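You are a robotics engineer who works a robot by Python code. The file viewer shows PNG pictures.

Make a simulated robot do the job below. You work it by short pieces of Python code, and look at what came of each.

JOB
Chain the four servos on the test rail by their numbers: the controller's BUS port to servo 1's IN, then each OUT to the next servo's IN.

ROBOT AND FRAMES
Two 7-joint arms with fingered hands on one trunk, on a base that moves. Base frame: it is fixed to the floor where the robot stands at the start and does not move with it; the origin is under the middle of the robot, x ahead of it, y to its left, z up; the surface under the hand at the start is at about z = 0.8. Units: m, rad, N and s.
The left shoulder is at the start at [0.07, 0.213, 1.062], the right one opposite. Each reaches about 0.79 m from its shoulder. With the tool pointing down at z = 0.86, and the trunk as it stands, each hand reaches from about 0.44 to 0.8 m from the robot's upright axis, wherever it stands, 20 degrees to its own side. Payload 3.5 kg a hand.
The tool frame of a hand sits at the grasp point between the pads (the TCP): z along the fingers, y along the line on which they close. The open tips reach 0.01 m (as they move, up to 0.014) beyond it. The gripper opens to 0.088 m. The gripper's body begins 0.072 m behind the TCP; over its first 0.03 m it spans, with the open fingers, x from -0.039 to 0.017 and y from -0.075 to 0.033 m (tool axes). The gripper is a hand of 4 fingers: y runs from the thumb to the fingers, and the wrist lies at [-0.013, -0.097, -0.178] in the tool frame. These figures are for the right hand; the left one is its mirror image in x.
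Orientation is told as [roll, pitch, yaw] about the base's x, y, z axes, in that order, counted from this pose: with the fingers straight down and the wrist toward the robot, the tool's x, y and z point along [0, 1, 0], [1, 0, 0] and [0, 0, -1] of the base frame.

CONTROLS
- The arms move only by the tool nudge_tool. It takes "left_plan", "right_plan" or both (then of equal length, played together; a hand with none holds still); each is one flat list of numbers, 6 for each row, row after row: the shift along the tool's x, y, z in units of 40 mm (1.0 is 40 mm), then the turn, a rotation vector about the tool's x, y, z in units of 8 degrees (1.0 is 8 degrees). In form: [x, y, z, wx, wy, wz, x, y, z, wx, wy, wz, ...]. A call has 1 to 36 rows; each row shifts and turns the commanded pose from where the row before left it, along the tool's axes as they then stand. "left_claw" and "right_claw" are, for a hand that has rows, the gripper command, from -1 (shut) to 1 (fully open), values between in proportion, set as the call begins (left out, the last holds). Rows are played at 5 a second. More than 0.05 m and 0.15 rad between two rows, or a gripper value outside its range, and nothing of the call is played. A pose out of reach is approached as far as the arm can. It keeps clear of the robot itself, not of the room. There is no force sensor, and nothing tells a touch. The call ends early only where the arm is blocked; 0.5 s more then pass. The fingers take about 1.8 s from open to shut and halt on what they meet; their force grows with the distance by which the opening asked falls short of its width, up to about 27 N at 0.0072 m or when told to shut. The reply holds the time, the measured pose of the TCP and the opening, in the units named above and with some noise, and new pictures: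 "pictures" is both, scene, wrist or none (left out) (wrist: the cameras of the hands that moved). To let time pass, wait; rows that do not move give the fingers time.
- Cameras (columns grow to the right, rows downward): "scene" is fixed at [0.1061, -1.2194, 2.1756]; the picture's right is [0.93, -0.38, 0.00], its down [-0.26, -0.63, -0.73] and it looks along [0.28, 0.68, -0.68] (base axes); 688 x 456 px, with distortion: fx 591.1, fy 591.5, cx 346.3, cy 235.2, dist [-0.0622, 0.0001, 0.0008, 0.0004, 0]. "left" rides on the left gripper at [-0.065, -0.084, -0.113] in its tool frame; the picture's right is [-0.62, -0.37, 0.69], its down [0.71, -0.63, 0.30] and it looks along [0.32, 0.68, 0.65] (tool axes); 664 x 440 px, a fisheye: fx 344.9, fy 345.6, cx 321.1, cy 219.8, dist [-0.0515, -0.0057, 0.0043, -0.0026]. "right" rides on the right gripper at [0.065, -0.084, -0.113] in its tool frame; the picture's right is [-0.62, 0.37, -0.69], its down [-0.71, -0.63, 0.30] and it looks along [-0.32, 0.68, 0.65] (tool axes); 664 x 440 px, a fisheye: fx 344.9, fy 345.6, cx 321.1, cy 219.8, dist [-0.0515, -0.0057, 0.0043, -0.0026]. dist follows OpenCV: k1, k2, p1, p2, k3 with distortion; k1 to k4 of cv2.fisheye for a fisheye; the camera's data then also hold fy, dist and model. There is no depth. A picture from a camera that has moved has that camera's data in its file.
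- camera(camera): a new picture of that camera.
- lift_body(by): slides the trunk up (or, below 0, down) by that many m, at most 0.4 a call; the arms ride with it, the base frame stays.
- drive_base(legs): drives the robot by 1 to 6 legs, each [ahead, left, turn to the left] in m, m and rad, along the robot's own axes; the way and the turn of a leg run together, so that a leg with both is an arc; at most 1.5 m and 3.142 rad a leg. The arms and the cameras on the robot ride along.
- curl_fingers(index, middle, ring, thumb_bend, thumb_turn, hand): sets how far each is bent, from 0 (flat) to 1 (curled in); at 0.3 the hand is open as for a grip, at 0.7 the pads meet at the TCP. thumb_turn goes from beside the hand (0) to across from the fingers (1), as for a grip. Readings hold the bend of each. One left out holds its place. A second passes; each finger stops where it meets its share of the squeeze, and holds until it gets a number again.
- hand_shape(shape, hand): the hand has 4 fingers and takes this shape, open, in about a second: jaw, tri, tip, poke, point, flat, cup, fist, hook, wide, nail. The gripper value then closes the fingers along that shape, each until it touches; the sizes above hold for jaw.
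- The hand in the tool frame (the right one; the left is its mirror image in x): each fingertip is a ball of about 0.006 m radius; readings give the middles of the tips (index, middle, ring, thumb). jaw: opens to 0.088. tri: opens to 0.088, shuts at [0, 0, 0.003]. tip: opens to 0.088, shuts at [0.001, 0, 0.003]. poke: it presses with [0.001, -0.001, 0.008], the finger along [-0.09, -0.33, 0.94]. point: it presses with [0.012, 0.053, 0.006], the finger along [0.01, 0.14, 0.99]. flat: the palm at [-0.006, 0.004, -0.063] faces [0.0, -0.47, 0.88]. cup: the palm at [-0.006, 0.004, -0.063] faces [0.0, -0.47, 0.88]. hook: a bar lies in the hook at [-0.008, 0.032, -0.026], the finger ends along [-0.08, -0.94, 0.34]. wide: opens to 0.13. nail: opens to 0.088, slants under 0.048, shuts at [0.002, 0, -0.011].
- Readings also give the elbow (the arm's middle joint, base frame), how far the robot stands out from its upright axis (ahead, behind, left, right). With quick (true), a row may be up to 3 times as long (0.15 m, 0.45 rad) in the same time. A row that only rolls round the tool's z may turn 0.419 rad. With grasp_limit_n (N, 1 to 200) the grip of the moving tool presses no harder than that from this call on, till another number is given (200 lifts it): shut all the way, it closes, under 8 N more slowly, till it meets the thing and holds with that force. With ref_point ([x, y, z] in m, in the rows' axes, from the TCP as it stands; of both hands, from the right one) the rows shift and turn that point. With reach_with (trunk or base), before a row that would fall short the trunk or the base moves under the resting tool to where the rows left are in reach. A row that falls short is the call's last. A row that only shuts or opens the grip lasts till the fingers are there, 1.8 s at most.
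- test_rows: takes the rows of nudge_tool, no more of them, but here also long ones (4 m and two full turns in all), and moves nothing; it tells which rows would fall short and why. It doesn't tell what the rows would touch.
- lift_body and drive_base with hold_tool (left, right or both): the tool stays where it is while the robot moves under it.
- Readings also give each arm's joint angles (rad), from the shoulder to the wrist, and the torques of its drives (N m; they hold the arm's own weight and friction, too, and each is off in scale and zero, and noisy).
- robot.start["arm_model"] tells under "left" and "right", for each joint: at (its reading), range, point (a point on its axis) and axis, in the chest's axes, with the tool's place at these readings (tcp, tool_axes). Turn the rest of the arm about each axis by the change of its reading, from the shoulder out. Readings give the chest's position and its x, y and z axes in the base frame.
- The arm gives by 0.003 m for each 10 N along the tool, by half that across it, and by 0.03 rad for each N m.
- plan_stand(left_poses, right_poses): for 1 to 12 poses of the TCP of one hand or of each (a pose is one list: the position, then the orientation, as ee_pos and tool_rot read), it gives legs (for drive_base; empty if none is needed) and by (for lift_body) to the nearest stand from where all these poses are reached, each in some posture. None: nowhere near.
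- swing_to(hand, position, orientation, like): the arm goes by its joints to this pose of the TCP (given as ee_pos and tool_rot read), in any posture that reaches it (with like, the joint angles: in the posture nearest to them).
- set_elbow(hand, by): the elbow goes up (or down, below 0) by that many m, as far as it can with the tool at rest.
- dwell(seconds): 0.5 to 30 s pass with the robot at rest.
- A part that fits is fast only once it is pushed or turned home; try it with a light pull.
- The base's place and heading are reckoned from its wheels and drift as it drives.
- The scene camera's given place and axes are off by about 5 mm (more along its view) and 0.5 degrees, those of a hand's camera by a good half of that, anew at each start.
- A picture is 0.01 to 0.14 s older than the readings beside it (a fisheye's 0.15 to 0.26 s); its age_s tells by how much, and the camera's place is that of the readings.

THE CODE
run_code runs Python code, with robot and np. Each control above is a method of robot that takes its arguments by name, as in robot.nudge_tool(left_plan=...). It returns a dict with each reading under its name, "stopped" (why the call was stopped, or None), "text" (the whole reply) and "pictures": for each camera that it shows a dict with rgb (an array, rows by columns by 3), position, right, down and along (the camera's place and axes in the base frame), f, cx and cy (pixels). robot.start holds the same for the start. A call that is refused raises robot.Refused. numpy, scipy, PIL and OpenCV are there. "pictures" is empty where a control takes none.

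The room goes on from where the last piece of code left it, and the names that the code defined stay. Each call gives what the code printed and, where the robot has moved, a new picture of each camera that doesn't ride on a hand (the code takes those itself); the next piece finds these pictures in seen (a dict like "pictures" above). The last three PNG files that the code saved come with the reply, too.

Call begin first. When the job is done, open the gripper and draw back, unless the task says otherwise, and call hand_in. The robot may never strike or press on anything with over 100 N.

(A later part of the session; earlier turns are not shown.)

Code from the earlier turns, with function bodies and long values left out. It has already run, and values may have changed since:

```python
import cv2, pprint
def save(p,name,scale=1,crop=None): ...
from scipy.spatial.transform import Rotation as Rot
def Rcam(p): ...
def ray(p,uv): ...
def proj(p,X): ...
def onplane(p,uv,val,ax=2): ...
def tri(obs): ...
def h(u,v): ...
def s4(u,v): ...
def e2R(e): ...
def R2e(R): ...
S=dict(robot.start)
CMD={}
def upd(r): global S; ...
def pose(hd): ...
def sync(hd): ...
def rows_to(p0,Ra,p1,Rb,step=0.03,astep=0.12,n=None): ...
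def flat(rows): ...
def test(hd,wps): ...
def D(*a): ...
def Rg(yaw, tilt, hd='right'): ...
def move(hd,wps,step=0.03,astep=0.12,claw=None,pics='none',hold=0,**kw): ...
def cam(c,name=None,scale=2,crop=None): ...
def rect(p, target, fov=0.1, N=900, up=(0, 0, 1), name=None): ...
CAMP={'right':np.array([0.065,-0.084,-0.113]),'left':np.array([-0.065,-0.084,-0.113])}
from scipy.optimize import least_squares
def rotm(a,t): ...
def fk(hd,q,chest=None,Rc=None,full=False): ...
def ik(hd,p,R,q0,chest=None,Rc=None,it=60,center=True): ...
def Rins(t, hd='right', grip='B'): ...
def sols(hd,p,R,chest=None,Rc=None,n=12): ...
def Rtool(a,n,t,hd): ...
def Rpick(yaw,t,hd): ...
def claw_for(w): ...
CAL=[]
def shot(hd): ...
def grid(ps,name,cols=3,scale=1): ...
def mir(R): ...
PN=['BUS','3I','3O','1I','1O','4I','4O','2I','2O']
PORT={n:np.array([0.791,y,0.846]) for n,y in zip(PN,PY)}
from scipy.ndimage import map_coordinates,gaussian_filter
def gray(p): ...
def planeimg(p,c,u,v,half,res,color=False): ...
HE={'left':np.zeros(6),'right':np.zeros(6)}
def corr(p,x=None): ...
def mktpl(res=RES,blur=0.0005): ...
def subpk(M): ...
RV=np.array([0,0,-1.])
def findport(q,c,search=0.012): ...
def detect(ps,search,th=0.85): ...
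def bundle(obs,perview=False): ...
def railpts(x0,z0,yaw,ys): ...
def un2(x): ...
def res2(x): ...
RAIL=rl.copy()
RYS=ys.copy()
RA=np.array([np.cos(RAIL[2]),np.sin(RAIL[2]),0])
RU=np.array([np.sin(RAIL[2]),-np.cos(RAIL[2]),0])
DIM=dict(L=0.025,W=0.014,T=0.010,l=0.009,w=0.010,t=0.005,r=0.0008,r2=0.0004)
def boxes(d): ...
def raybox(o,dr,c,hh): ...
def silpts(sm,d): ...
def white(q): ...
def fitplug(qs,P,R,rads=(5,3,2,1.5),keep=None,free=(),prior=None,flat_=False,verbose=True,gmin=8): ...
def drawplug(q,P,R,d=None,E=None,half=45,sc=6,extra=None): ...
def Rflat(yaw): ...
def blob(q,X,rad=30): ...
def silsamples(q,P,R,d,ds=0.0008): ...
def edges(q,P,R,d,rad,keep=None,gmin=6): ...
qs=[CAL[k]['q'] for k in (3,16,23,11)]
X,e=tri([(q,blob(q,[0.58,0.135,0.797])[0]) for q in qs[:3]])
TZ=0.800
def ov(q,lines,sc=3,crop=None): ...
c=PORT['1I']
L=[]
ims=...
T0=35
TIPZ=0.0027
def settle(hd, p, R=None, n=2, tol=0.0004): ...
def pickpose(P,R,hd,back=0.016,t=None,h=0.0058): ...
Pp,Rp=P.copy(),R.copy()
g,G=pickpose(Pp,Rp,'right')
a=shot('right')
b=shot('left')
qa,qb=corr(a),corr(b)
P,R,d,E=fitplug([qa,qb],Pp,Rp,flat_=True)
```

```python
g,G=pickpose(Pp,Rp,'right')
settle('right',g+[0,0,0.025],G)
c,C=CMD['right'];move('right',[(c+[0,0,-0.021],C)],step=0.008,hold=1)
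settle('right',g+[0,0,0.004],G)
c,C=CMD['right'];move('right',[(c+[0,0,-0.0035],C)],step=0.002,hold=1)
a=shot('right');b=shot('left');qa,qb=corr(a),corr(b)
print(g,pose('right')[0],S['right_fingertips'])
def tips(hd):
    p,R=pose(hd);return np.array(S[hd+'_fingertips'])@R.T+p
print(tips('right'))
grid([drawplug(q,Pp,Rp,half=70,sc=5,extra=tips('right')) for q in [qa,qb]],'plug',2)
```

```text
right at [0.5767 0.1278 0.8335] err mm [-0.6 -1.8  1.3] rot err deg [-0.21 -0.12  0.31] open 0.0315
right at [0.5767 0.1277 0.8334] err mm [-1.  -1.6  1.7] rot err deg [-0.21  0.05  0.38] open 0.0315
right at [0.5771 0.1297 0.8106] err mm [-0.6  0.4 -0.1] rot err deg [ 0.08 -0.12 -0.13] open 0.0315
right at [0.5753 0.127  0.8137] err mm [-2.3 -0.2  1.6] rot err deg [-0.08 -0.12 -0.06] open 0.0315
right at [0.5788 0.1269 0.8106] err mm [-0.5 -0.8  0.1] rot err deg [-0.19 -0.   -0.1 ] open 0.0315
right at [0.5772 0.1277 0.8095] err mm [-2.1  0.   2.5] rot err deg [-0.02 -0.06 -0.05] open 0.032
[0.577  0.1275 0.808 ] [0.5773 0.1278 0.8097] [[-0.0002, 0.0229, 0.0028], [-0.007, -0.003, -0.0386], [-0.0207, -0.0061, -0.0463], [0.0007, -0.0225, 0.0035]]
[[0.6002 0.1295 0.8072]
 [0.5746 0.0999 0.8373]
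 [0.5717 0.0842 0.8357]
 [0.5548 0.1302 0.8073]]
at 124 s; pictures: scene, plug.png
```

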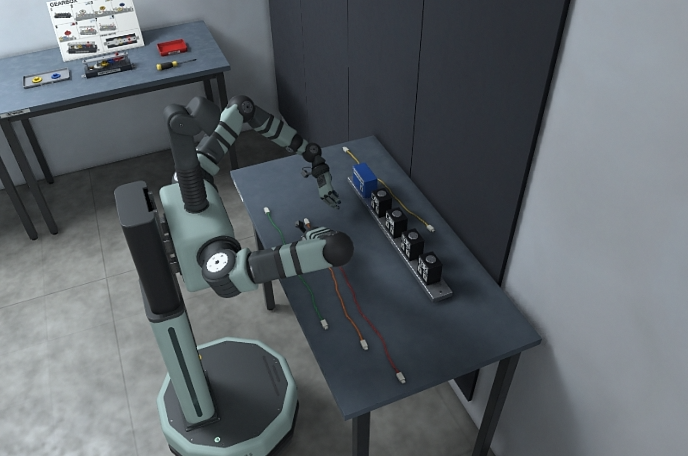

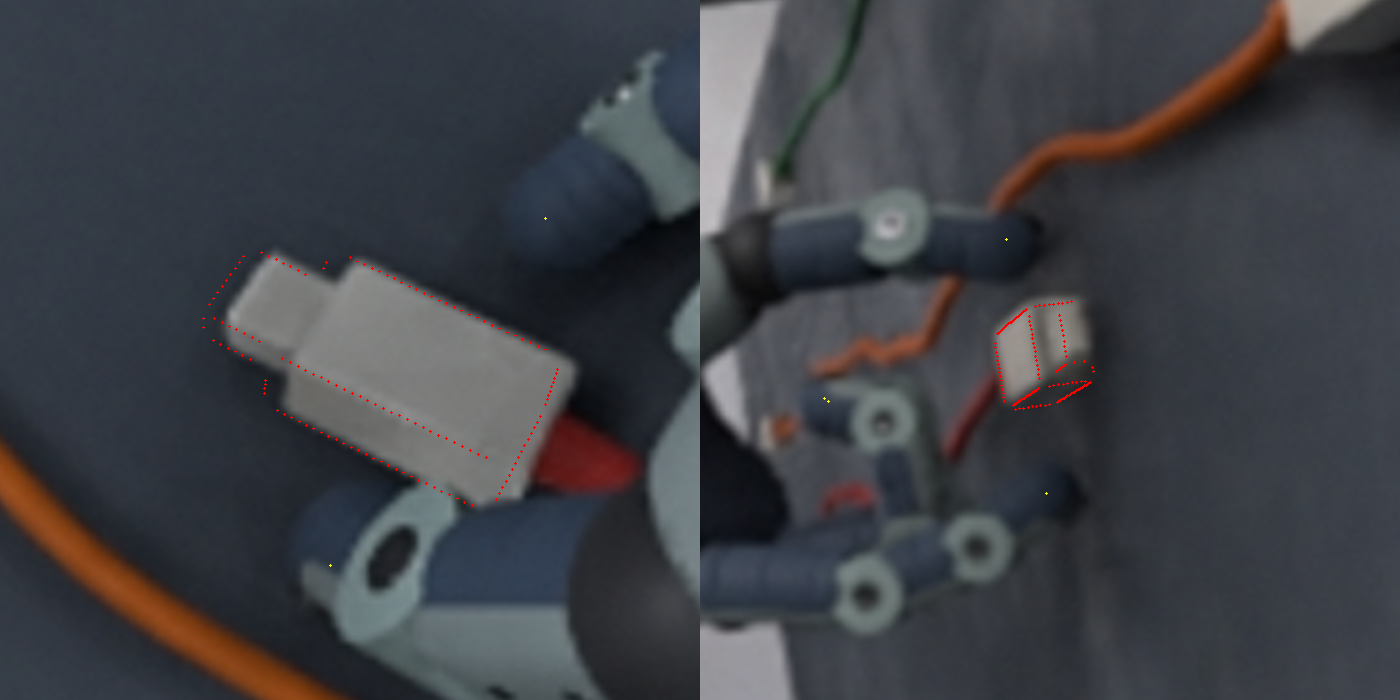

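```python
def grip(hd,c,lim=None,n=1):
    kw={hd+'_plan':[0]*6*n,hd+'_claw':c}
    if lim: kw['grasp_limit_n']=lim
    r=upd(robot.nudge_tool(**kw));print('open',r[hd+'_opening'],r[hd+'_fingertips'][0],r[hd+'_fingertips'][3],np.array(r[hd+'_ee_pos']));return r
grip('right',-1,6);grip('right',-1,None,3)
a1=shot('right')
grip('right',-1,25,4)
a2=shot('right')
c,C=CMD['right'];move('right',[(c+[0,0,0.03],C)],step=0.006,hold=1)
a=shot('right');b=shot('left');qa,qb=corr(a),corr(b)
print(S['right_opening'])
X=pose('right')[0]+[0,0.016,0]
grid([drawplug(corr(a1),Pp,Rp,half=60,sc=5),drawplug(corr(a2),Pp,Rp,half=60,sc=5)]+[drawplug(q,X,Rp,half=60,sc=5,extra=tips('right')) for q in [qa,qb]],'plug',2)
```

```text
open 0.0231 [0.0006, 0.0171, 0.0026] [0.0014, -0.0191, 0.0036] [0.577  0.128  0.8096]
open 0.0099 [0.0009, 0.0113, 0.0039] [0.001, -0.0113, 0.0024] [0.5777 0.1279 0.8093]
open 0.0074 [0.0005, 0.0096, 0.0029] [0.0007, -0.0103, 0.0022] [0.5787 0.1271 0.8083]
right at [0.5799 0.1274 0.8372] err mm [ 0.6 -0.3  0.2] rot err deg [-0.25 -0.    0.01] open 0.0087
0.0098
at 130 s; pictures: scene, plug.png
```

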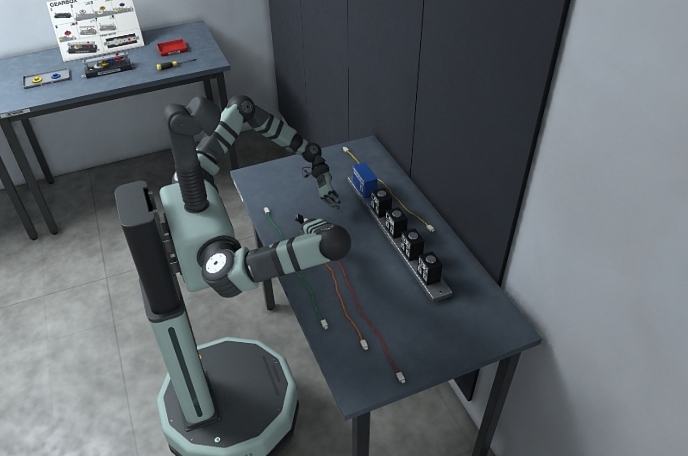

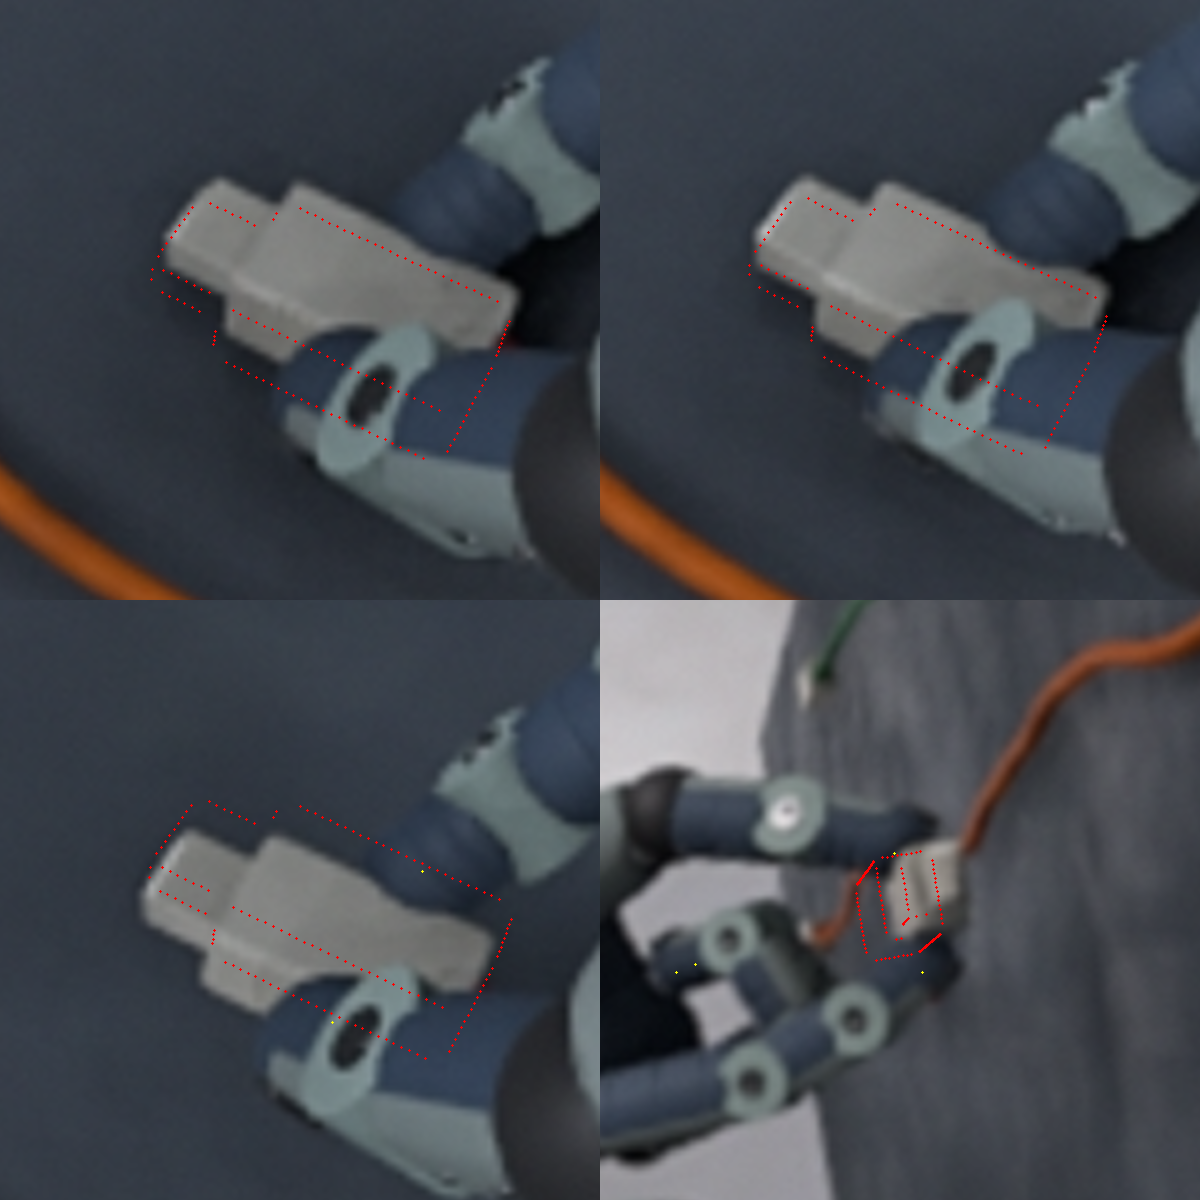

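```python
def obspose(hd,target,dist=0.24,yaw=30,pitch=25):
    s=1 if hd=='right' else -1
    R=e2R(D(0,-pitch,s*yaw));pt=CAMP[hd]+dist*np.array([0,0.75,0.66])
    return np.array(target)-R@pt,R
o,O=obspose('left',PORT['BUS']-0.02*RA);print(o)
test('left',[([0.68,0.40,0.92],Rg(-30,40,'left')),(o+[0,0,0.04],O),(o,O)])
move('left',[([0.68,0.40,0.92],Rg(-30,40,'left')),(o+[0,0,0.04],O),(o,O)])
c,C=CMD['right']
RI={hd:Rflat(np.degrees(RAIL[2]))@Rins(T0,hd) for hd in('left','right')}
move('right',[(c+[0.02,0.02,0.05],C),([0.70,0.28,0.88],RI['right']),(PORT['BUS']-0.06*RA+[0,0,0.012],RI['right'])],step=0.015,astep=0.08)
a=shot('right');b=shot('left');save(a,'a',2);save(b,'b',2)
```

```text
[0.7094 0.4326 0.8461]
every row is in reach
left fingertips at the last pose, as now bent (base frame): [[0.721, 0.425, 0.849], [0.697, 0.448, 0.881], [0.699, 0.463, 0.886], [0.7, 0.438, 0.838]]
left at [0.7107 0.4334 0.8461] err mm [ 1.3  0.8 -0. ] rot err deg [ 0.1  -0.24 -0.16] open 0.0157
right at [0.7286 0.3234 0.8575] err mm [-0.3  0.6 -0.1] rot err deg [-0.33 -0.06  0.65] open 0.0091
at 145 s; pictures: scene, a.png, b.png
```

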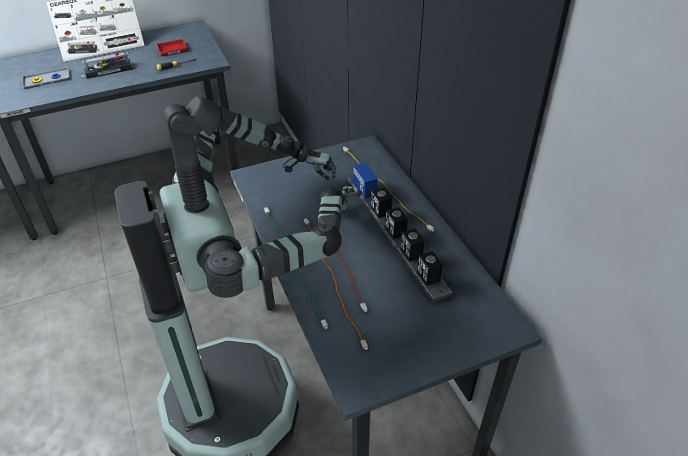

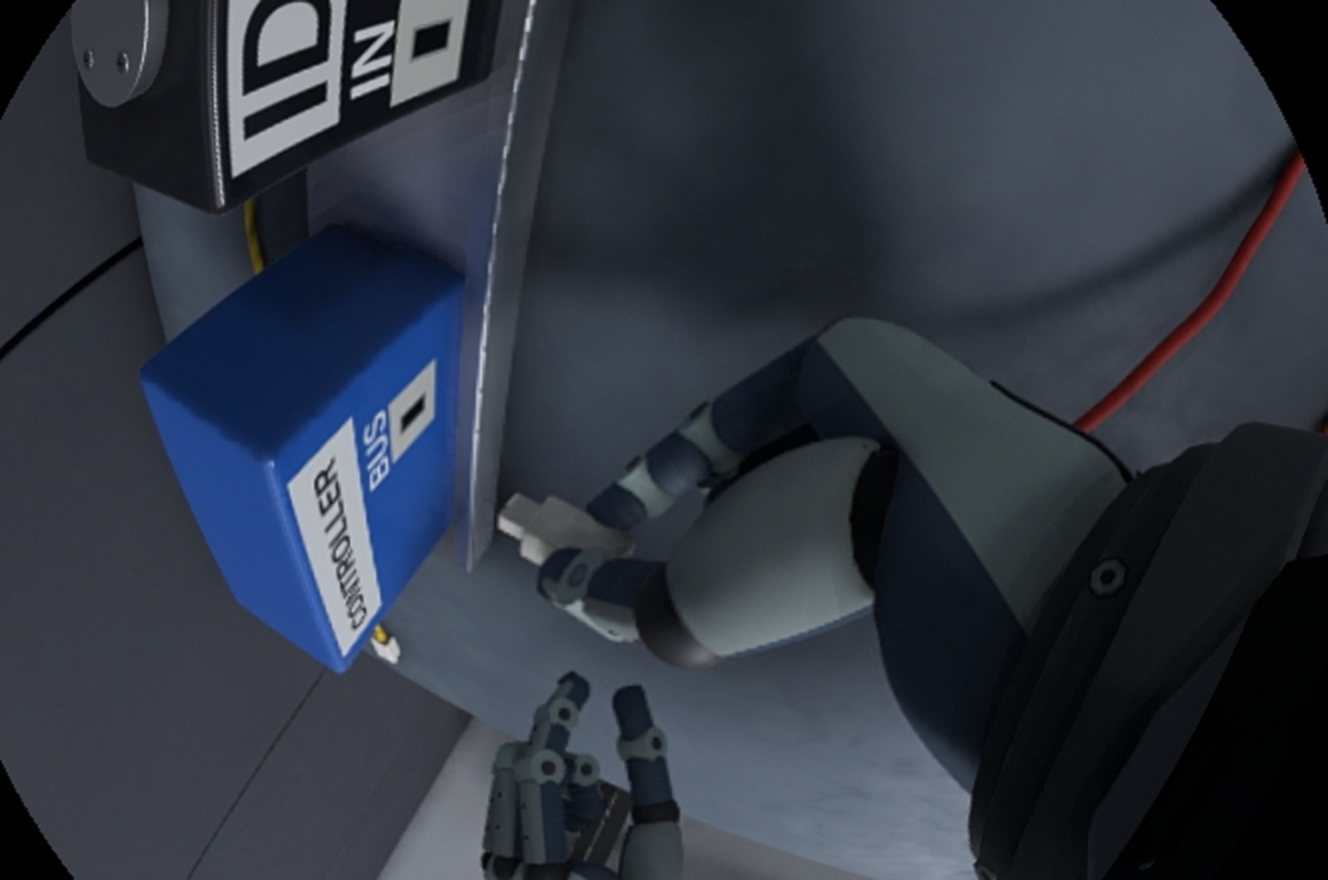

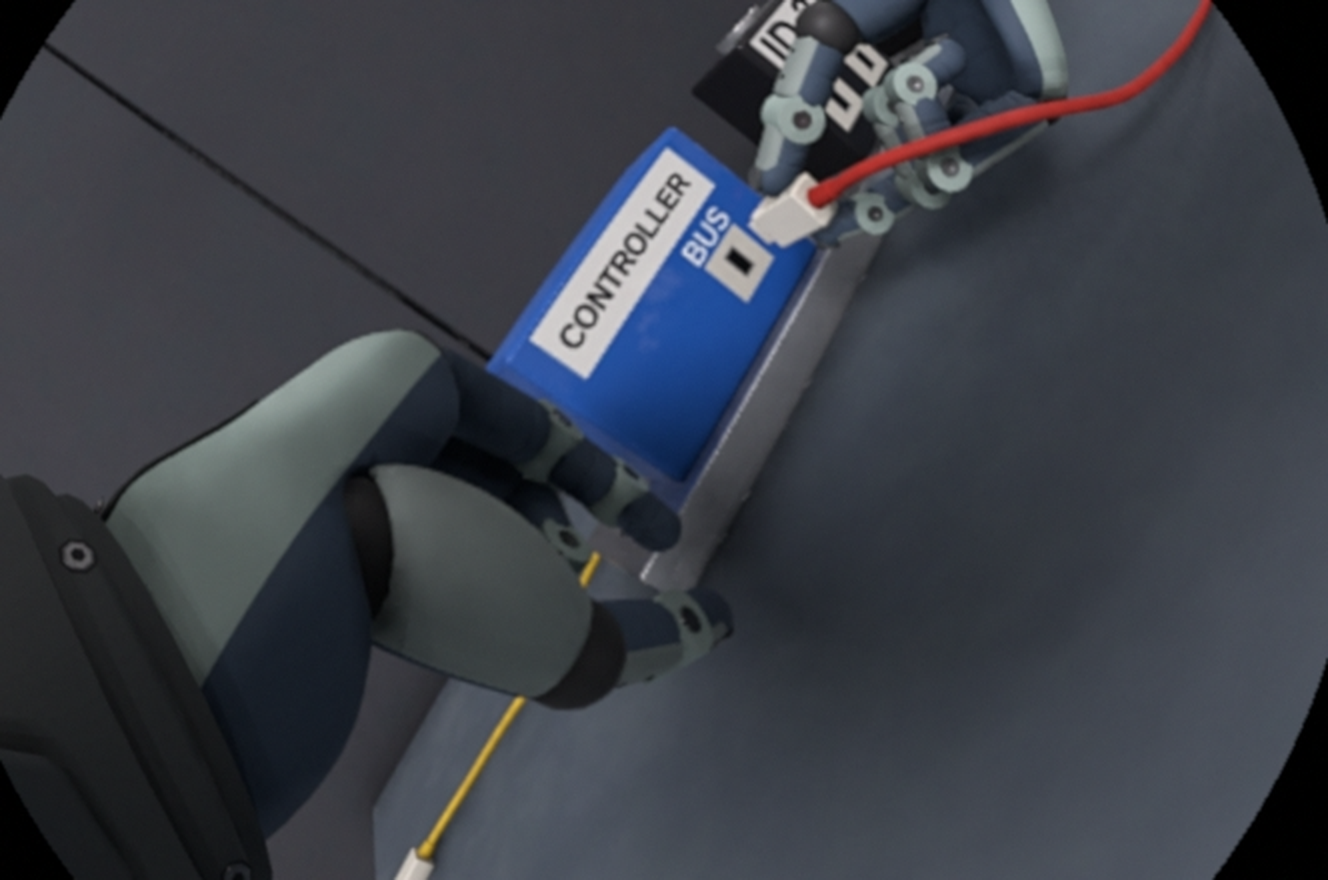

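```python
def rectfit(q,c,r,rad=0.002):
    # r=(u0,u1,v0,v1) about c on the face plane (u right, v down); refine by edge profiles
    res=0.0001;out=list(r)
    for k in range(4):
        t=np.arange(-rad,rad,res)
        if k<2: s_=np.linspace(r[2]+.002,r[3]-.002,30);X=c+(r[k]+t)[None,:,None]*RU+s_[:,None,None]*RV
        else: s_=np.linspace(r[0]+.002,r[1]-.002,30);X=c+(r[k]+t)[None,:,None]*RV+s_[:,None,None]*RU
        uv=proj(q,X.reshape(-1,3));I=map_coordinates(white(q),[uv[:,1],uv[:,0]],order=1).reshape(30,-1).mean(0)
        g=gaussian_filter(np.gradient(I),2)*(1 if k%2==0 else -1);out[k]=r[k]+t[np.argmax(g)]
    return np.array(out)
SC={'3':(PORT['3I']+PORT['3O'])/2,'1':(PORT['1I']+PORT['1O'])/2,'4':(PORT['4I']+PORT['4O'])/2,'2':(PORT['2I']+PORT['2O'])/2}
for k,n in [(2,'3'),(3,'1'),(4,'4'),(5,'2'),(15,'1'),(16,'3'),(14,'4')]:
    print(n,rectfit(CAL[k]['q'],SC[n],(-0.026,0.026,-0.045,-0.023),0.003)*1000,rectfit(CAL[k]['q'],PORT[n+'I'],(-.011,.011,-.0103,.0103))*1000)
for k in (17,10,2): print(rectfit(CAL[k]['q'],PORT['BUS'],(-0.07,0.016,-0.043,-0.024),0.005)*1000,rectfit(CAL[k]['q'],PORT['BUS'],(-.011,.011,-.0103,.0103))*1000)
save(np.hstack([planeimg(CAL[17]['q'],PORT['BUS'],RU,RV,0.09,0.00025,True),planeimg(CAL[4]['q'],SC['4'],RU,RV,0.09,0.00025,True)]),'lab')
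```

```text
3 [-26.6  26.5 -46.8 -23.7] [-11.2  11.3 -10.2  10.4]
1 [-26.6  26.4 -46.9 -23.7] [-11.2  11.3 -10.2  10.4]
4 [-26.6  26.5 -47.  -23.8] [-11.2  11.3 -10.2  10.4]
2 [-26.6  26.5 -46.9 -23.7] [-11.2  11.3 -10.2  10.4]
1 [-26.6  26.6 -47.  -23.6] [-11.3  11.4 -10.2  10.5]
3 [-26.6  26.5 -46.9 -23.6] [-11.3  11.4 -10.2  10.5]
4 [-26.6  26.6 -47.  -23.7] [-11.3  11.3 -10.2  10.5]
[-69.   19.2 -46.8 -23.5] [-11.3  11.2 -10.2  10.6]
[-68.9  19.3 -46.7 -23.7] [-11.2  11.3 -10.2  10.4]
[-68.9  19.2 -46.8 -23.7] [-11.1  11.5 -10.2  10.4]
at 145 s; pictures: lab.png
```

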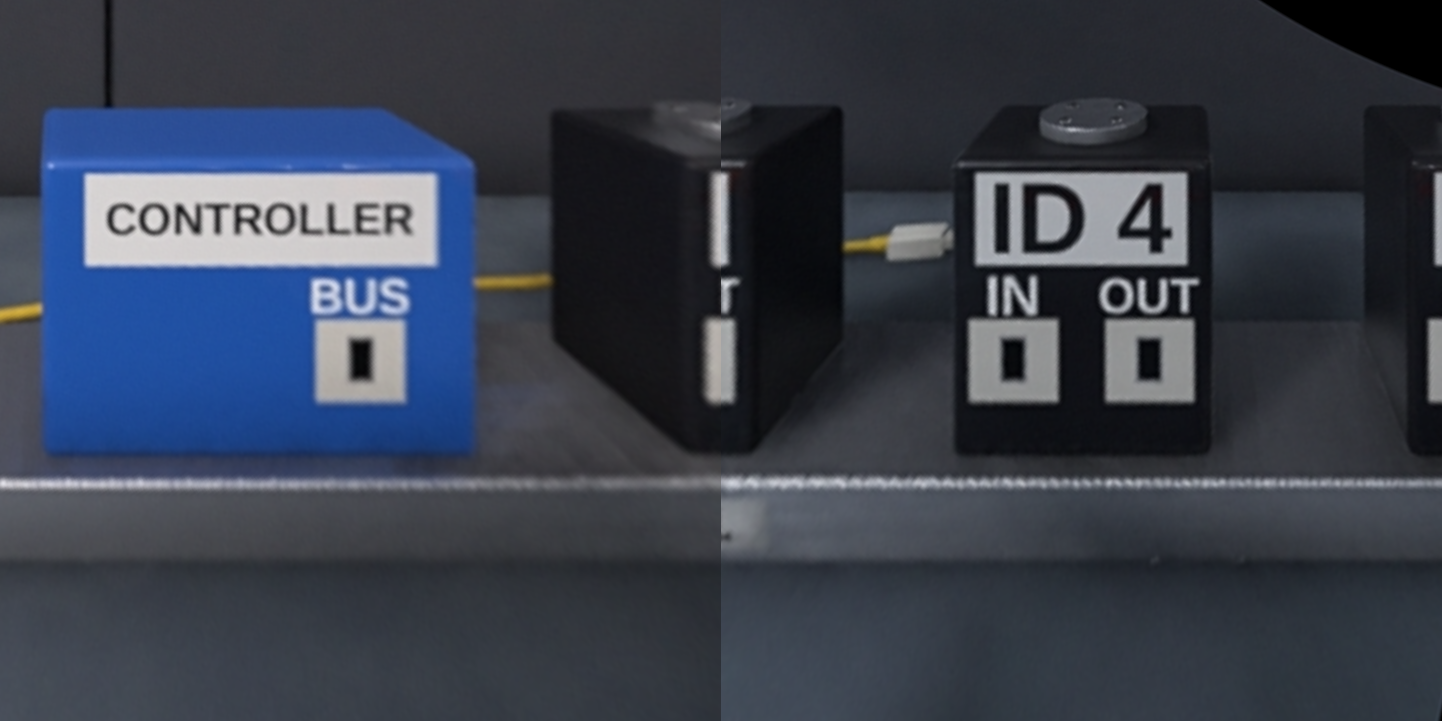

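```python
def setrail():
    global RA,RU,SC,FE
    PORT.update(railpts(*RAIL,RYS))
    RA=np.array([np.cos(RAIL[2]),np.sin(RAIL[2]),0]);RU=np.array([np.sin(RAIL[2]),-np.cos(RAIL[2]),0])
    SC={n:(PORT[n+'I']+PORT[n+'O'])/2 for n in '3142'}
    rects=[(PORT[n],(-11.2,11.3,-10.2,10.4)) for n in PN]+[(SC[n],(-26.55,26.5,-46.9,-23.7)) for n in SC]+[(PORT['BUS'],(-68.9,19.2,-46.8,-23.7))]
    X=[];Nn=[];T=[];idx=[]
    for i,(c,r) in enumerate(rects):
        r=np.array(r)/1000
        for k in range(4):
            sg=-1 if k%2==0 else 1
            if k<2: ss=np.arange(r[2]+.002,r[3]-.0015,.0015);pts=c+r[k]*RU+ss[:,None]*RV;n_,t_=sg*RU,RV
            else:
                if k==2 and i<9: continue
                ss=np.arange(r[0]+.002,r[1]-.0015,.002);pts=c+r[k]*RV+ss[:,None]*RU;n_,t_=sg*RV,RU
            X+=list(pts);Nn+=[n_]*len(ss);T+=[t_]*len(ss);idx+=[i]*len(ss)
    FE=(np.array(X),np.array(Nn),np.array(T),np.array(idx))
    for hd in('left','right'): RI[hd]=Rflat(np.degrees(RAIL[2]))@Rins(T0,hd)
setrail()
def railedges(q,rad):
    X,Nn,T,idx=FE;uv=proj(q,X)
    tg=proj(q,X+0.001*T)-uv;tg/=np.linalg.norm(tg,axis=1,keepdims=True);nn=np.c_[tg[:,1],-tg[:,0]]
    sc=((proj(q,X+0.001*Nn)-uv)*nn).sum(1);nn*=np.sign(sc)[:,None]
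    m=(np.abs(sc)>0.55)&(uv.min(1)>rad+4)&(uv[:,0]<659-rad)&(uv[:,1]<435-rad)&(np.hypot(*(uv-[q['cx'],q['cy']]).T)<335)&((X-q['position'])@q['along']>0)
    X,uv,tg,nn,idx=X[m],uv[m],tg[m],nn[m],idx[m]
    ts=np.arange(-rad-2,rad+2.01,0.25);I=0
    for o_ in(-0.8,0,0.8):
        Q=uv[:,None]+ts[None,:,None]*nn[:,None]+o_*tg[:,None]
        I=I+map_coordinates(white(q),[Q[...,1],Q[...,0]],order=1,mode='nearest')/3
    G=gaussian_filter(-np.gradient(I,0.25,axis=1),(0,2))
    pk=np.zeros_like(G,bool);pk[:,1:-1]=(G[:,1:-1]>=G[:,:-2])&(G[:,1:-1]>=G[:,2:]);Wt=np.where(pk,G*np.exp(-0.5*(ts/rad)**2),-1)
    k=np.argmax(Wt[:,7:-7],1)+7;ar=np.arange(len(k));g0,g1,g2=G[ar,k-1],G[ar,k],G[ar,k+1]
    ok=pk[ar,k]&(g1>12)&(I[ar,k+7]<0.55*I[ar,k-7])
    t=ts[k]+0.25*0.5*(g0-g2)/np.minimum(g0-2*g1+g2,-1e-6)
    return X[ok],(uv+t[:,None]*nn)[ok],nn[ok],idx[ok]
def regcam(p,x0=None,rads=(5,3,2,1.2),verbose=True,sig=1.0):
    white(p);x=np.zeros(7) if x0 is None else np.r_[x0,0];h_=HE[p['hd']]
    for rad in rads:
        X,uv,nn,idx=railedges(corr(p,h_+x[:6]),rad)
        def res(x): return np.r_[((proj(corr(p,h_+x[:6]),X)-uv)*nn).sum(1)+x[6],x/np.array([.001*sig]*3+[.002*sig]*3+[0.2])*0.4]
        def loss(z):
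            z=z.copy();r=np.vstack([np.log1p(z),1/(1+z),-1/(1+z)**2]);r[0,-7:]=z[-7:];r[1,-7:]=1;r[2,-7:]=0;return r
        s=least_squares(res,x,loss=loss,f_scale=0.25*rad,x_scale=[1e-3]*3+[5e-3]*3+[1]);x=s.x
    q=corr(p,h_+x[:6]);q['x']=x[:6];q['med']=np.median(np.abs(s.fun[:-7]));q['nin']=int((np.abs(s.fun[:-7])<0.4).sum())
    if verbose: print(p['hd'],'reg n',len(X),q['nin'],'med',round(q['med'],2),'dx mm',np.round(x[:3]*1000,1),'mrad',np.round(x[3:6]*1000,1),'rects',sorted(set(idx.tolist())))
    return q
def toolpose(p): return np.array(p['S'][p['hd']+'_ee_pos']),e2R(p['S'][p['hd']+'_tool_rot'])
def truetool(p,q):
    # tool pose implied by a registered camera
    q0=corr(p);dR=Rcam(q)@Rcam(q0).T;t,T=toolpose(p)
    return q['position']+dR@(t-q0['position']),dR@T
def nominal_inhand(hd,back=0.016):
    Q=Rpick(0,T0,hd);return Q.T@np.array([back,0,-0.0015])+[0,0,TIPZ],Q.T
INH={'right':nominal_inhand('right')}
def plugworld(hd,t,T): return t+T@INH[hd][0],T@INH[hd][1]
def target_R(hd): 
    n=RU if hd=='right' else -RU
    return np.stack([RA,np.cross(n,RA),n],1)
def report(hd,P,R,port):
    tip=P+DIM['l']*R[:,0];e=tip-PORT[port]
    rv=np.degrees(Rot.from_matrix(R@target_R(hd).T).as_rotvec())
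    print('nose vs slot: depth %.2f left %.2f up %.2f mm | roll %.1f pitch %.1f yaw %.1f deg'%(e@RA*1e3,-e@RU*1e3,e[2]*1e3,*rv))
    return e,rv
qa,qb=regcam(a),regcam(b)
t,T=truetool(a,qa);P,R=plugworld('right',t,T)
P,R,d,E=fitplug([qa,qb],P,R,rads=(6,4,3,2,1.5))
report('right',P,R,'BUS')
grid([drawplug(q,P,R,d,e,half=40,sc=9) for q,e in zip([qa,qb],E)],'plug',2)
```

```text
right reg n 193 193 med 0.09 dx mm [0.6 0.6 2. ] mrad [0.2 1.7 0.9] rects [0, 1, 9, 13]
left reg n 231 228 med 0.04 dx mm [ 0.1  0.2 -1. ] mrad [-0.8 -0.3  0.6] rects [0, 1, 2, 9, 13]
n [78, 118] med res 0.29
nose vs slot: depth -34.70 left 4.87 up 10.31 mm | roll 5.9 pitch 2.5 yaw 2.1 deg
at 145 s; pictures: plug.png
```

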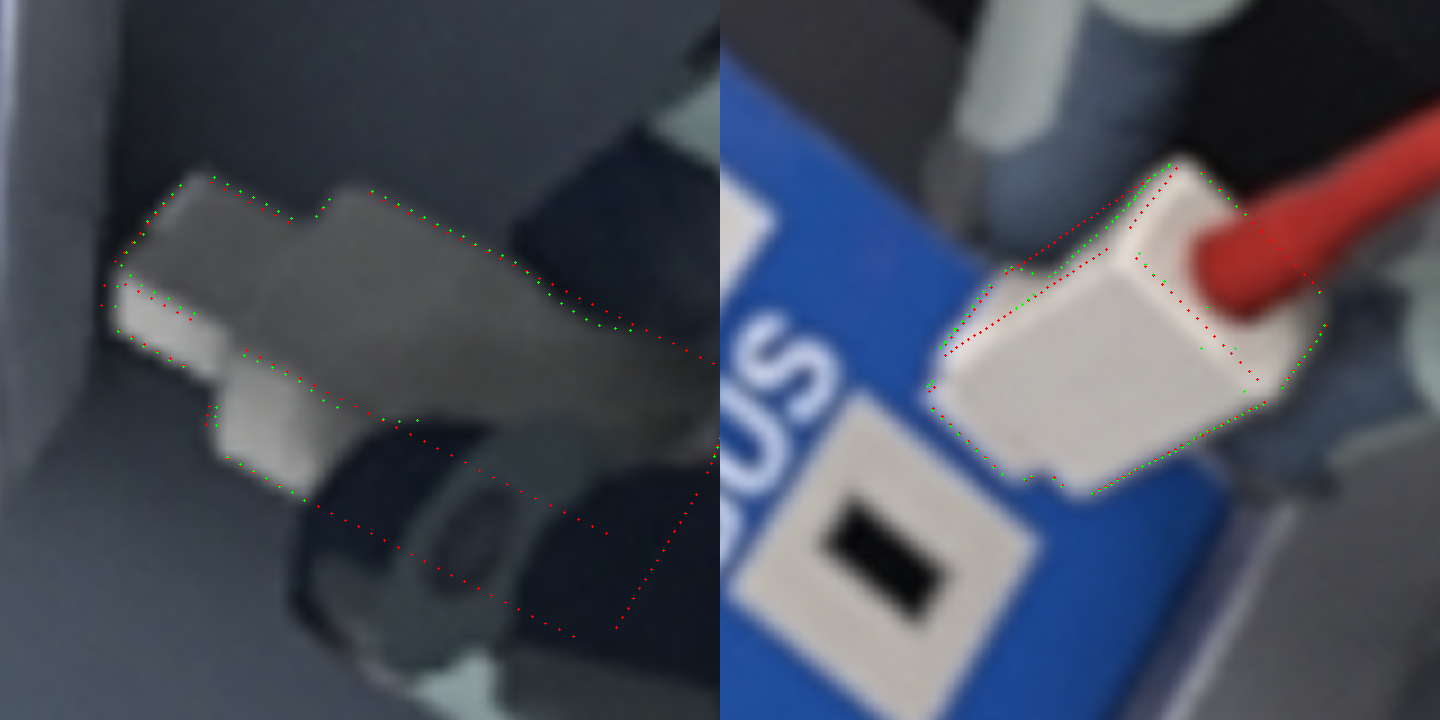

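```python
HOLD='right'
def keep_inhand(X,q,P,R):
    # drop samples hidden or dented by the two fingers
    hd=HOLD;t,T=TOOL;ft=np.array(TIPS)[[0,3]];m=np.ones(len(X),bool);Xw=X@R.T+P;o=q['position']
    for f,dv in zip(ft,([0,0.55,-0.83],[0,-0.3,-0.95])):
        for s_ in np.arange(0,0.036,0.004):
            c=t+T@(f+s_*np.array(dv));v=Xw-o;L=np.linalg.norm(v,axis=1);v=v/L[:,None]
            k=np.clip(v@(c-o),0,L+0.001);m&=np.linalg.norm(o+k[:,None]*v-c,axis=1)>(0.0078 if s_<0.008 else 0.009)
    m&=~((X[:,0]<-DIM['L']+0.001)&(np.abs(X[:,1])<0.0042))
    return m
TOOL=truetool(a,qa);TIPS=a['S']['right_fingertips']
P1,R1,d,E=fitplug([qa,qb],P,R,rads=(2,1.5,1.2),keep=keep_inhand)
report('right',P1,R1,'BUS')
P2,R2,d,E=fitplug([qa,qb],P1,R1,rads=(2,1.5,1.2),keep=keep_inhand,free=('L','W','T','l','w','t'))
report('right',P2,R2,'BUS');print(d)
grid([drawplug(q,P2,R2,d,e,half=40,sc=9) for q,e in zip([qa,qb],E)],'plug',2)
t,T=TOOL;print((np.array(TIPS)[[0,3]]@T.T+t-P2)@R2)
```

```text
n [62, 58] med res 0.16
nose vs slot: depth -34.70 left 4.90 up 10.30 mm | roll 3.6 pitch 2.3 yaw 2.6 deg
n [57, 61] med res 0.08
nose vs slot: depth -35.34 left 4.67 up 10.34 mm | roll 5.9 pitch 2.7 yaw 2.3 deg
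{'L': np.float64(0.02330875505208209), 'W': np.float64(0.014536747627488232), 'T': np.float64(0.009137409446679654), 'l': np.float64(0.0084579911364964), 'w': np.float64(0.009295424340452647), 't': np.float64(0.004807630255946543), 'r': 0.0008, 'r2': 0.0004}
[[-0.0151 -0.0122  0.0004]
 [-0.0148  0.0099  0.0009]]
at 145 s; pictures: plug.png
```

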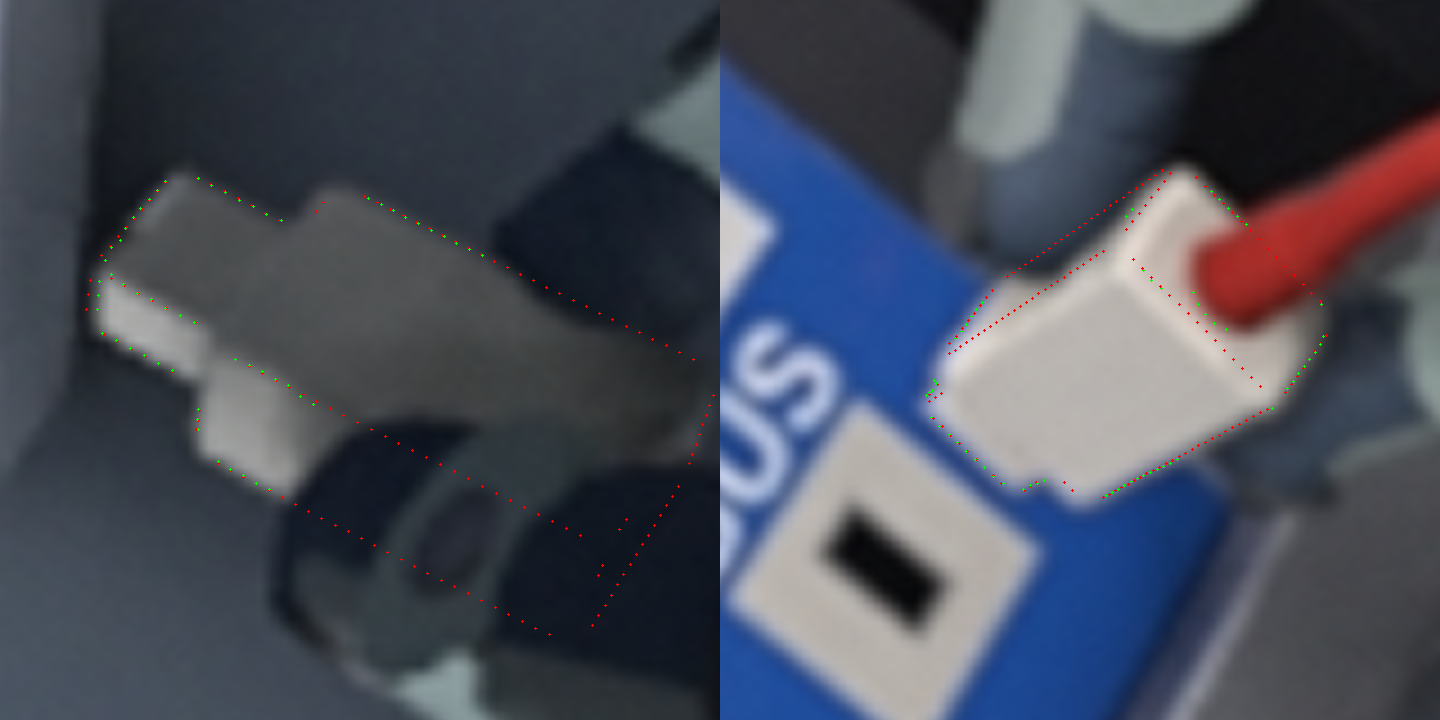

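```python
DIM.update(L=0.024,W=0.0142,T=0.0092,l=0.0082,w=0.0093,t=0.0046)
def other(hd): return 'left' if hd=='right' else 'right'
M={}
def measure(hd,port,rads=(3,2,1.5,1.2),name='plug',update=True,keep=None,verbose=False,dw=0.4):
    global TOOL,TIPS,HOLD
    upd(robot.dwell(seconds=max(dw,0.5)))
    a=cam(hd);a['hd']=hd;b=cam(other(hd));b['hd']=other(hd)
    qa,qb=regcam(a,verbose=verbose),regcam(b,verbose=verbose)
    if min(qa['nin'],qb['nin'])<60 or max(qa['med'],qb['med'])>0.2: print('weak registration',qa['nin'],qa['med'],qb['nin'],qb['med'])
    HOLD=hd;TOOL=truetool(a,qa);TIPS=a['S'][hd+'_fingertips'];t,T=TOOL
    P0,R0_=plugworld(hd,t,T)
    pr=lambda P,R:np.r_[(P-P0)/0.002,Rot.from_matrix(R@R0_.T).as_rotvec()/0.06]*0.3
    P,R,d,E=fitplug([qa,qb],P0,R0_,rads=rads,keep=keep or keep_inhand,verbose=verbose,prior=pr)
    print('n',[len(e[0]) for e in E],'shift in hand mm',np.round((P-P0)*1e3,1),'deg',np.round(np.degrees(Rot.from_matrix(R@R0_.T).as_rotvec()),1),'true-read mm',np.round((t-toolpose(a)[0])*1e3,1),'read-cmd',np.round((toolpose(a)[0]-CMD[hd][0])*1e3,1))
    if update: INH[hd]=(T.T@(P-t),T.T@R)
    e,rv=report(hd,P,R,port)
    M.update(a=a,b=b,qa=qa,qb=qb,P=P,R=R,t=t,T=T,e=e,rv=rv,P0=P0,R0=R0_)
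    if name:
        sl=[PORT[port]+u*0.0029*RU+v*0.0052*RV for u in(-1,1) for v in(-1,1)]
        grid([drawplug(q,P,R,d,e_,half=42,sc=8,extra=sl) for q,e_ in zip([qa,qb],E)],name,2)
    return e,rv
def aim(hd,port,depth,rot=True,left=0,up=0):
    # commanded pose that puts the nose at this depth on the slot's axis
    P,R,t,T=M['P'],M['R'],M['t'],M['T'];dR=target_R(hd)@R.T if rot else np.eye(3)
    tip=P+DIM['l']*R[:,0];t2=PORT[port]+depth*RA-left*RU+[0,0,up]+dR@(t-tip)
    c,C=CMD[hd];return c+t2-t,dR@C
t,T=TOOL;INH['right']=(T.T@(P2-t),T.T@R2)
measure('right','BUS',name=None)
c,C=aim('right','BUS',-0.010)
move('right',[(c-0.012*RA,C),(c,C)],step=0.004,astep=0.03)
measure('right','BUS')
save(M['b'],'b',2)
```

```text
n [65, 53] shift in hand mm [-0.1  0.1  0.3] deg [-1.8 -0.7 -0.5] true-read mm [-0.9  1.8 -1.3] read-cmd [-0.4  1.1 -0.1]
nose vs slot: depth -35.42 left 5.24 up 10.69 mm | roll 4.1 pitch 1.9 yaw 1.5 deg
right at [0.754  0.3177 0.8446] err mm [-0.3 -0.8 -1.6] rot err deg [ 0.04 -0.03  0.54] open 0.0092
n [47, 35] shift in hand mm [-1.   2.7  0.2] deg [ 0.7 -0.6 -0.4] true-read mm [-0.5 -0.7  0.7] read-cmd [-0.6 -2.2  0.1]
nose vs slot: depth -10.86 left -3.10 up 2.48 mm | roll 1.2 pitch -0.7 yaw -0.4 deg
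at 149 s; pictures: scene, plug.png, b.png
```

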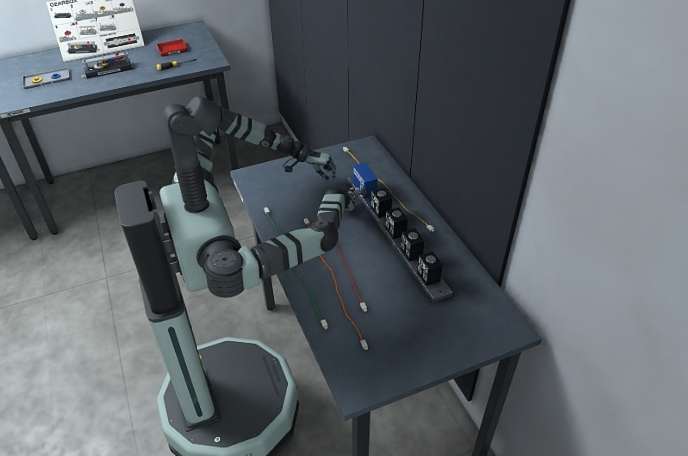

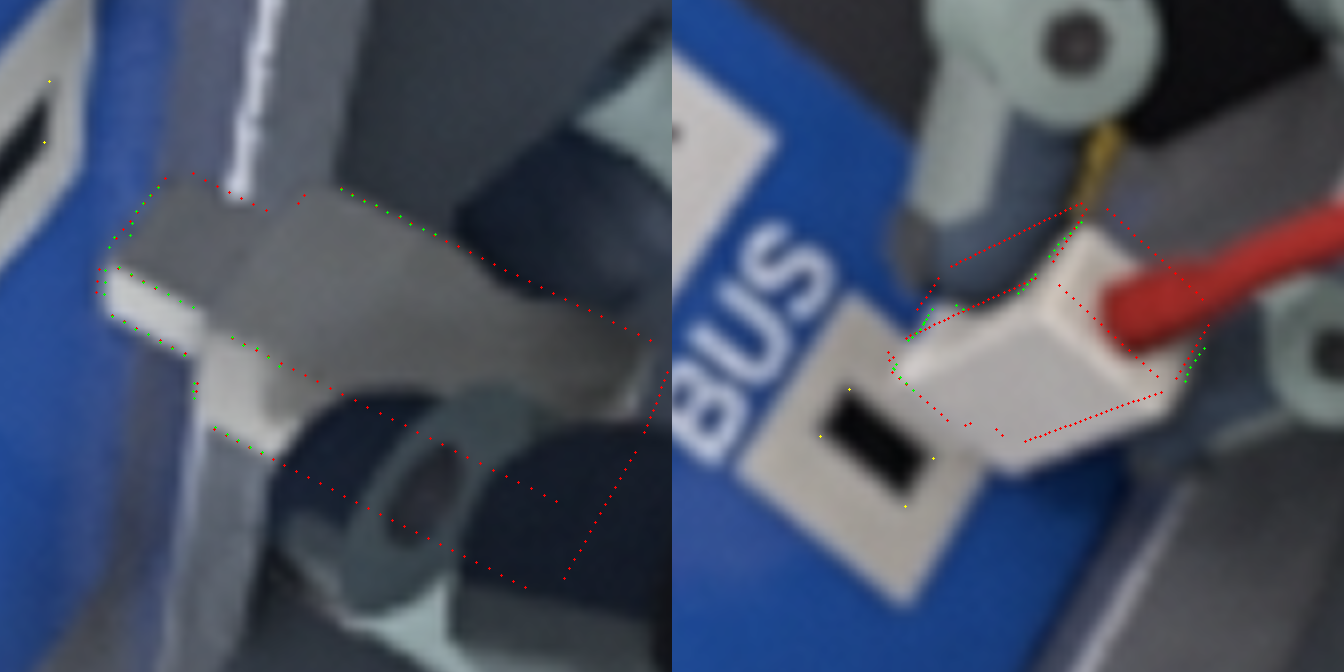

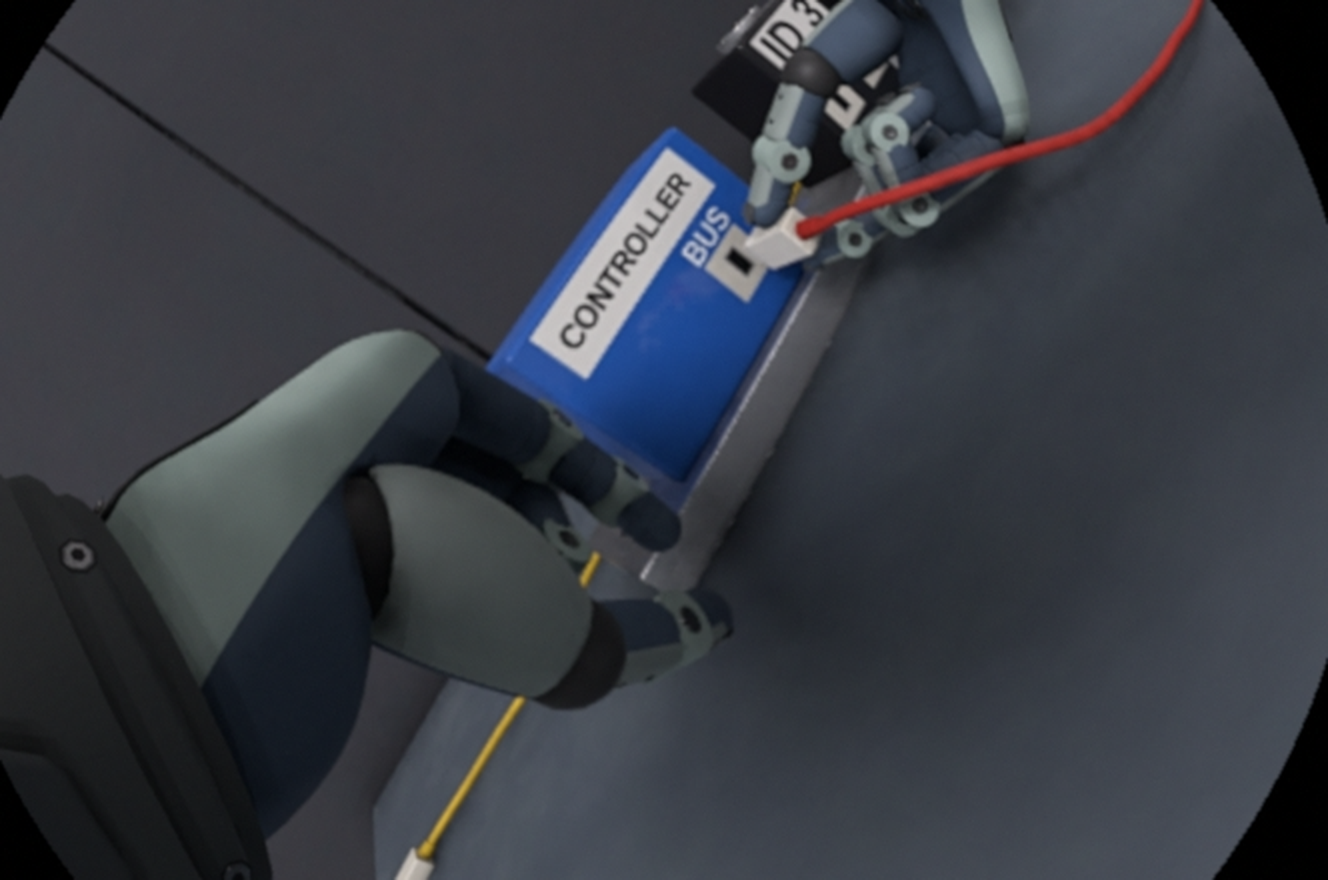

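```python
print(M['qa']['x'],M['qa']['nin'],M['qa']['med'],M['qb']['x'],M['qb']['nin'])
x=None
for k in range(8):
    upd(robot.dwell(seconds=0.5));a=cam('right');a['hd']='right';qa=regcam(a,verbose=False);t,T=truetool(a,qa)
    print(S['clock'],'read-cmd',np.round((pose('right')[0]-CMD['right'][0])*1e3,1),'true-cmd',np.round((t-CMD['right'][0])*1e3,1),qa['nin'],round(qa['med'],2),S['right_joint angles'],S['right_joint torques'])
im=cv2.resize(a['rgb'],None,fx=2,fy=2,interpolation=cv2.INTER_CUBIC)
X,uv,nn,idx=railedges(qa,1.5)
for u in proj(qa,FE[0]): cv2.circle(im,tuple(((u+.5)*2-.5).astype(int).tolist()),1,(255,0,0),-1)
for u in uv: cv2.circle(im,tuple(((u+.5)*2-.5).astype(int).tolist()),1,(0,255,0),-1)
save(im,'a')
```

```text
[ 0.0004  0.0001 -0.001  -0.0001 -0.0002  0.0009] 209 0.08742065693935758 [ 0.      0.0004 -0.0009 -0.0002  0.0001  0.0005] 198
149.1 read-cmd [-0.7 -2.   0. ] true-cmd [-1.1 -2.6  0.7] 209 0.08 [1.508, -0.105, 1.388, 1.065, 0.518, 0.197, 1.686] [16.97, -0.29, 6.54, 0.29, -1.3, 0.0, -0.1]
149.6 read-cmd [-0.8 -2.   0. ] true-cmd [-1.2 -2.6  0.6] 208 0.09 [1.508, -0.105, 1.388, 1.065, 0.518, 0.197, 1.686] [17.19, 0.06, 6.64, 0.2, -1.31, 0.01, -0.11]
150.1 read-cmd [-0.7 -2.   0. ] true-cmd [-1.1 -2.5  0.6] 208 0.09 [1.508, -0.105, 1.388, 1.065, 0.518, 0.197, 1.686] [17.04, 0.11, 6.48, 0.1, -1.3, 0.02, -0.11]
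150.6 read-cmd [-0.7 -2.   0. ] true-cmd [-1.1 -2.6  0.6] 208 0.09 [1.508, -0.105, 1.388, 1.065, 0.518, 0.197, 1.686] [17.06, 0.05, 6.61, 0.19, -1.29, -0.01, -0.1]
151.1 read-cmd [-0.7 -2.   0. ] true-cmd [-1.1 -2.6  0.6] 208 0.08 [1.508, -0.105, 1.388, 1.065, 0.518, 0.197, 1.686] [16.98, -0.02, 6.67, 0.24, -1.31, 0.0, -0.11]
151.6 read-cmd [-0.7 -2.   0. ] true-cmd [-1.1 -2.6  0.6] 208 0.08 [1.508, -0.105, 1.388, 1.065, 0.518, 0.197, 1.686] [17.04, 0.01, 6.54, 0.19, -1.29, 0.02, -0.1]
152.1 read-cmd [-0.7 -2.   0. ] true-cmd [-1.1 -2.6  0.6] 208 0.08 [1.508, -0.105, 1.388, 1.065, 0.518, 0.197, 1.686] [17.17, -0.05, 6.61, 0.23, -1.3, -0.01, -0.1]
152.7 read-cmd [-0.7 -2.   0. ] true-cmd [-1.1 -2.6  0.6] 208 0.08 [1.508, -0.105, 1.388, 1.065, 0.518, 0.197, 1.686] [17.22, 0.05, 6.51, 0.18, -1.3, 0.03, -0.12]
at 153 s; pictures: scene, a.png
```

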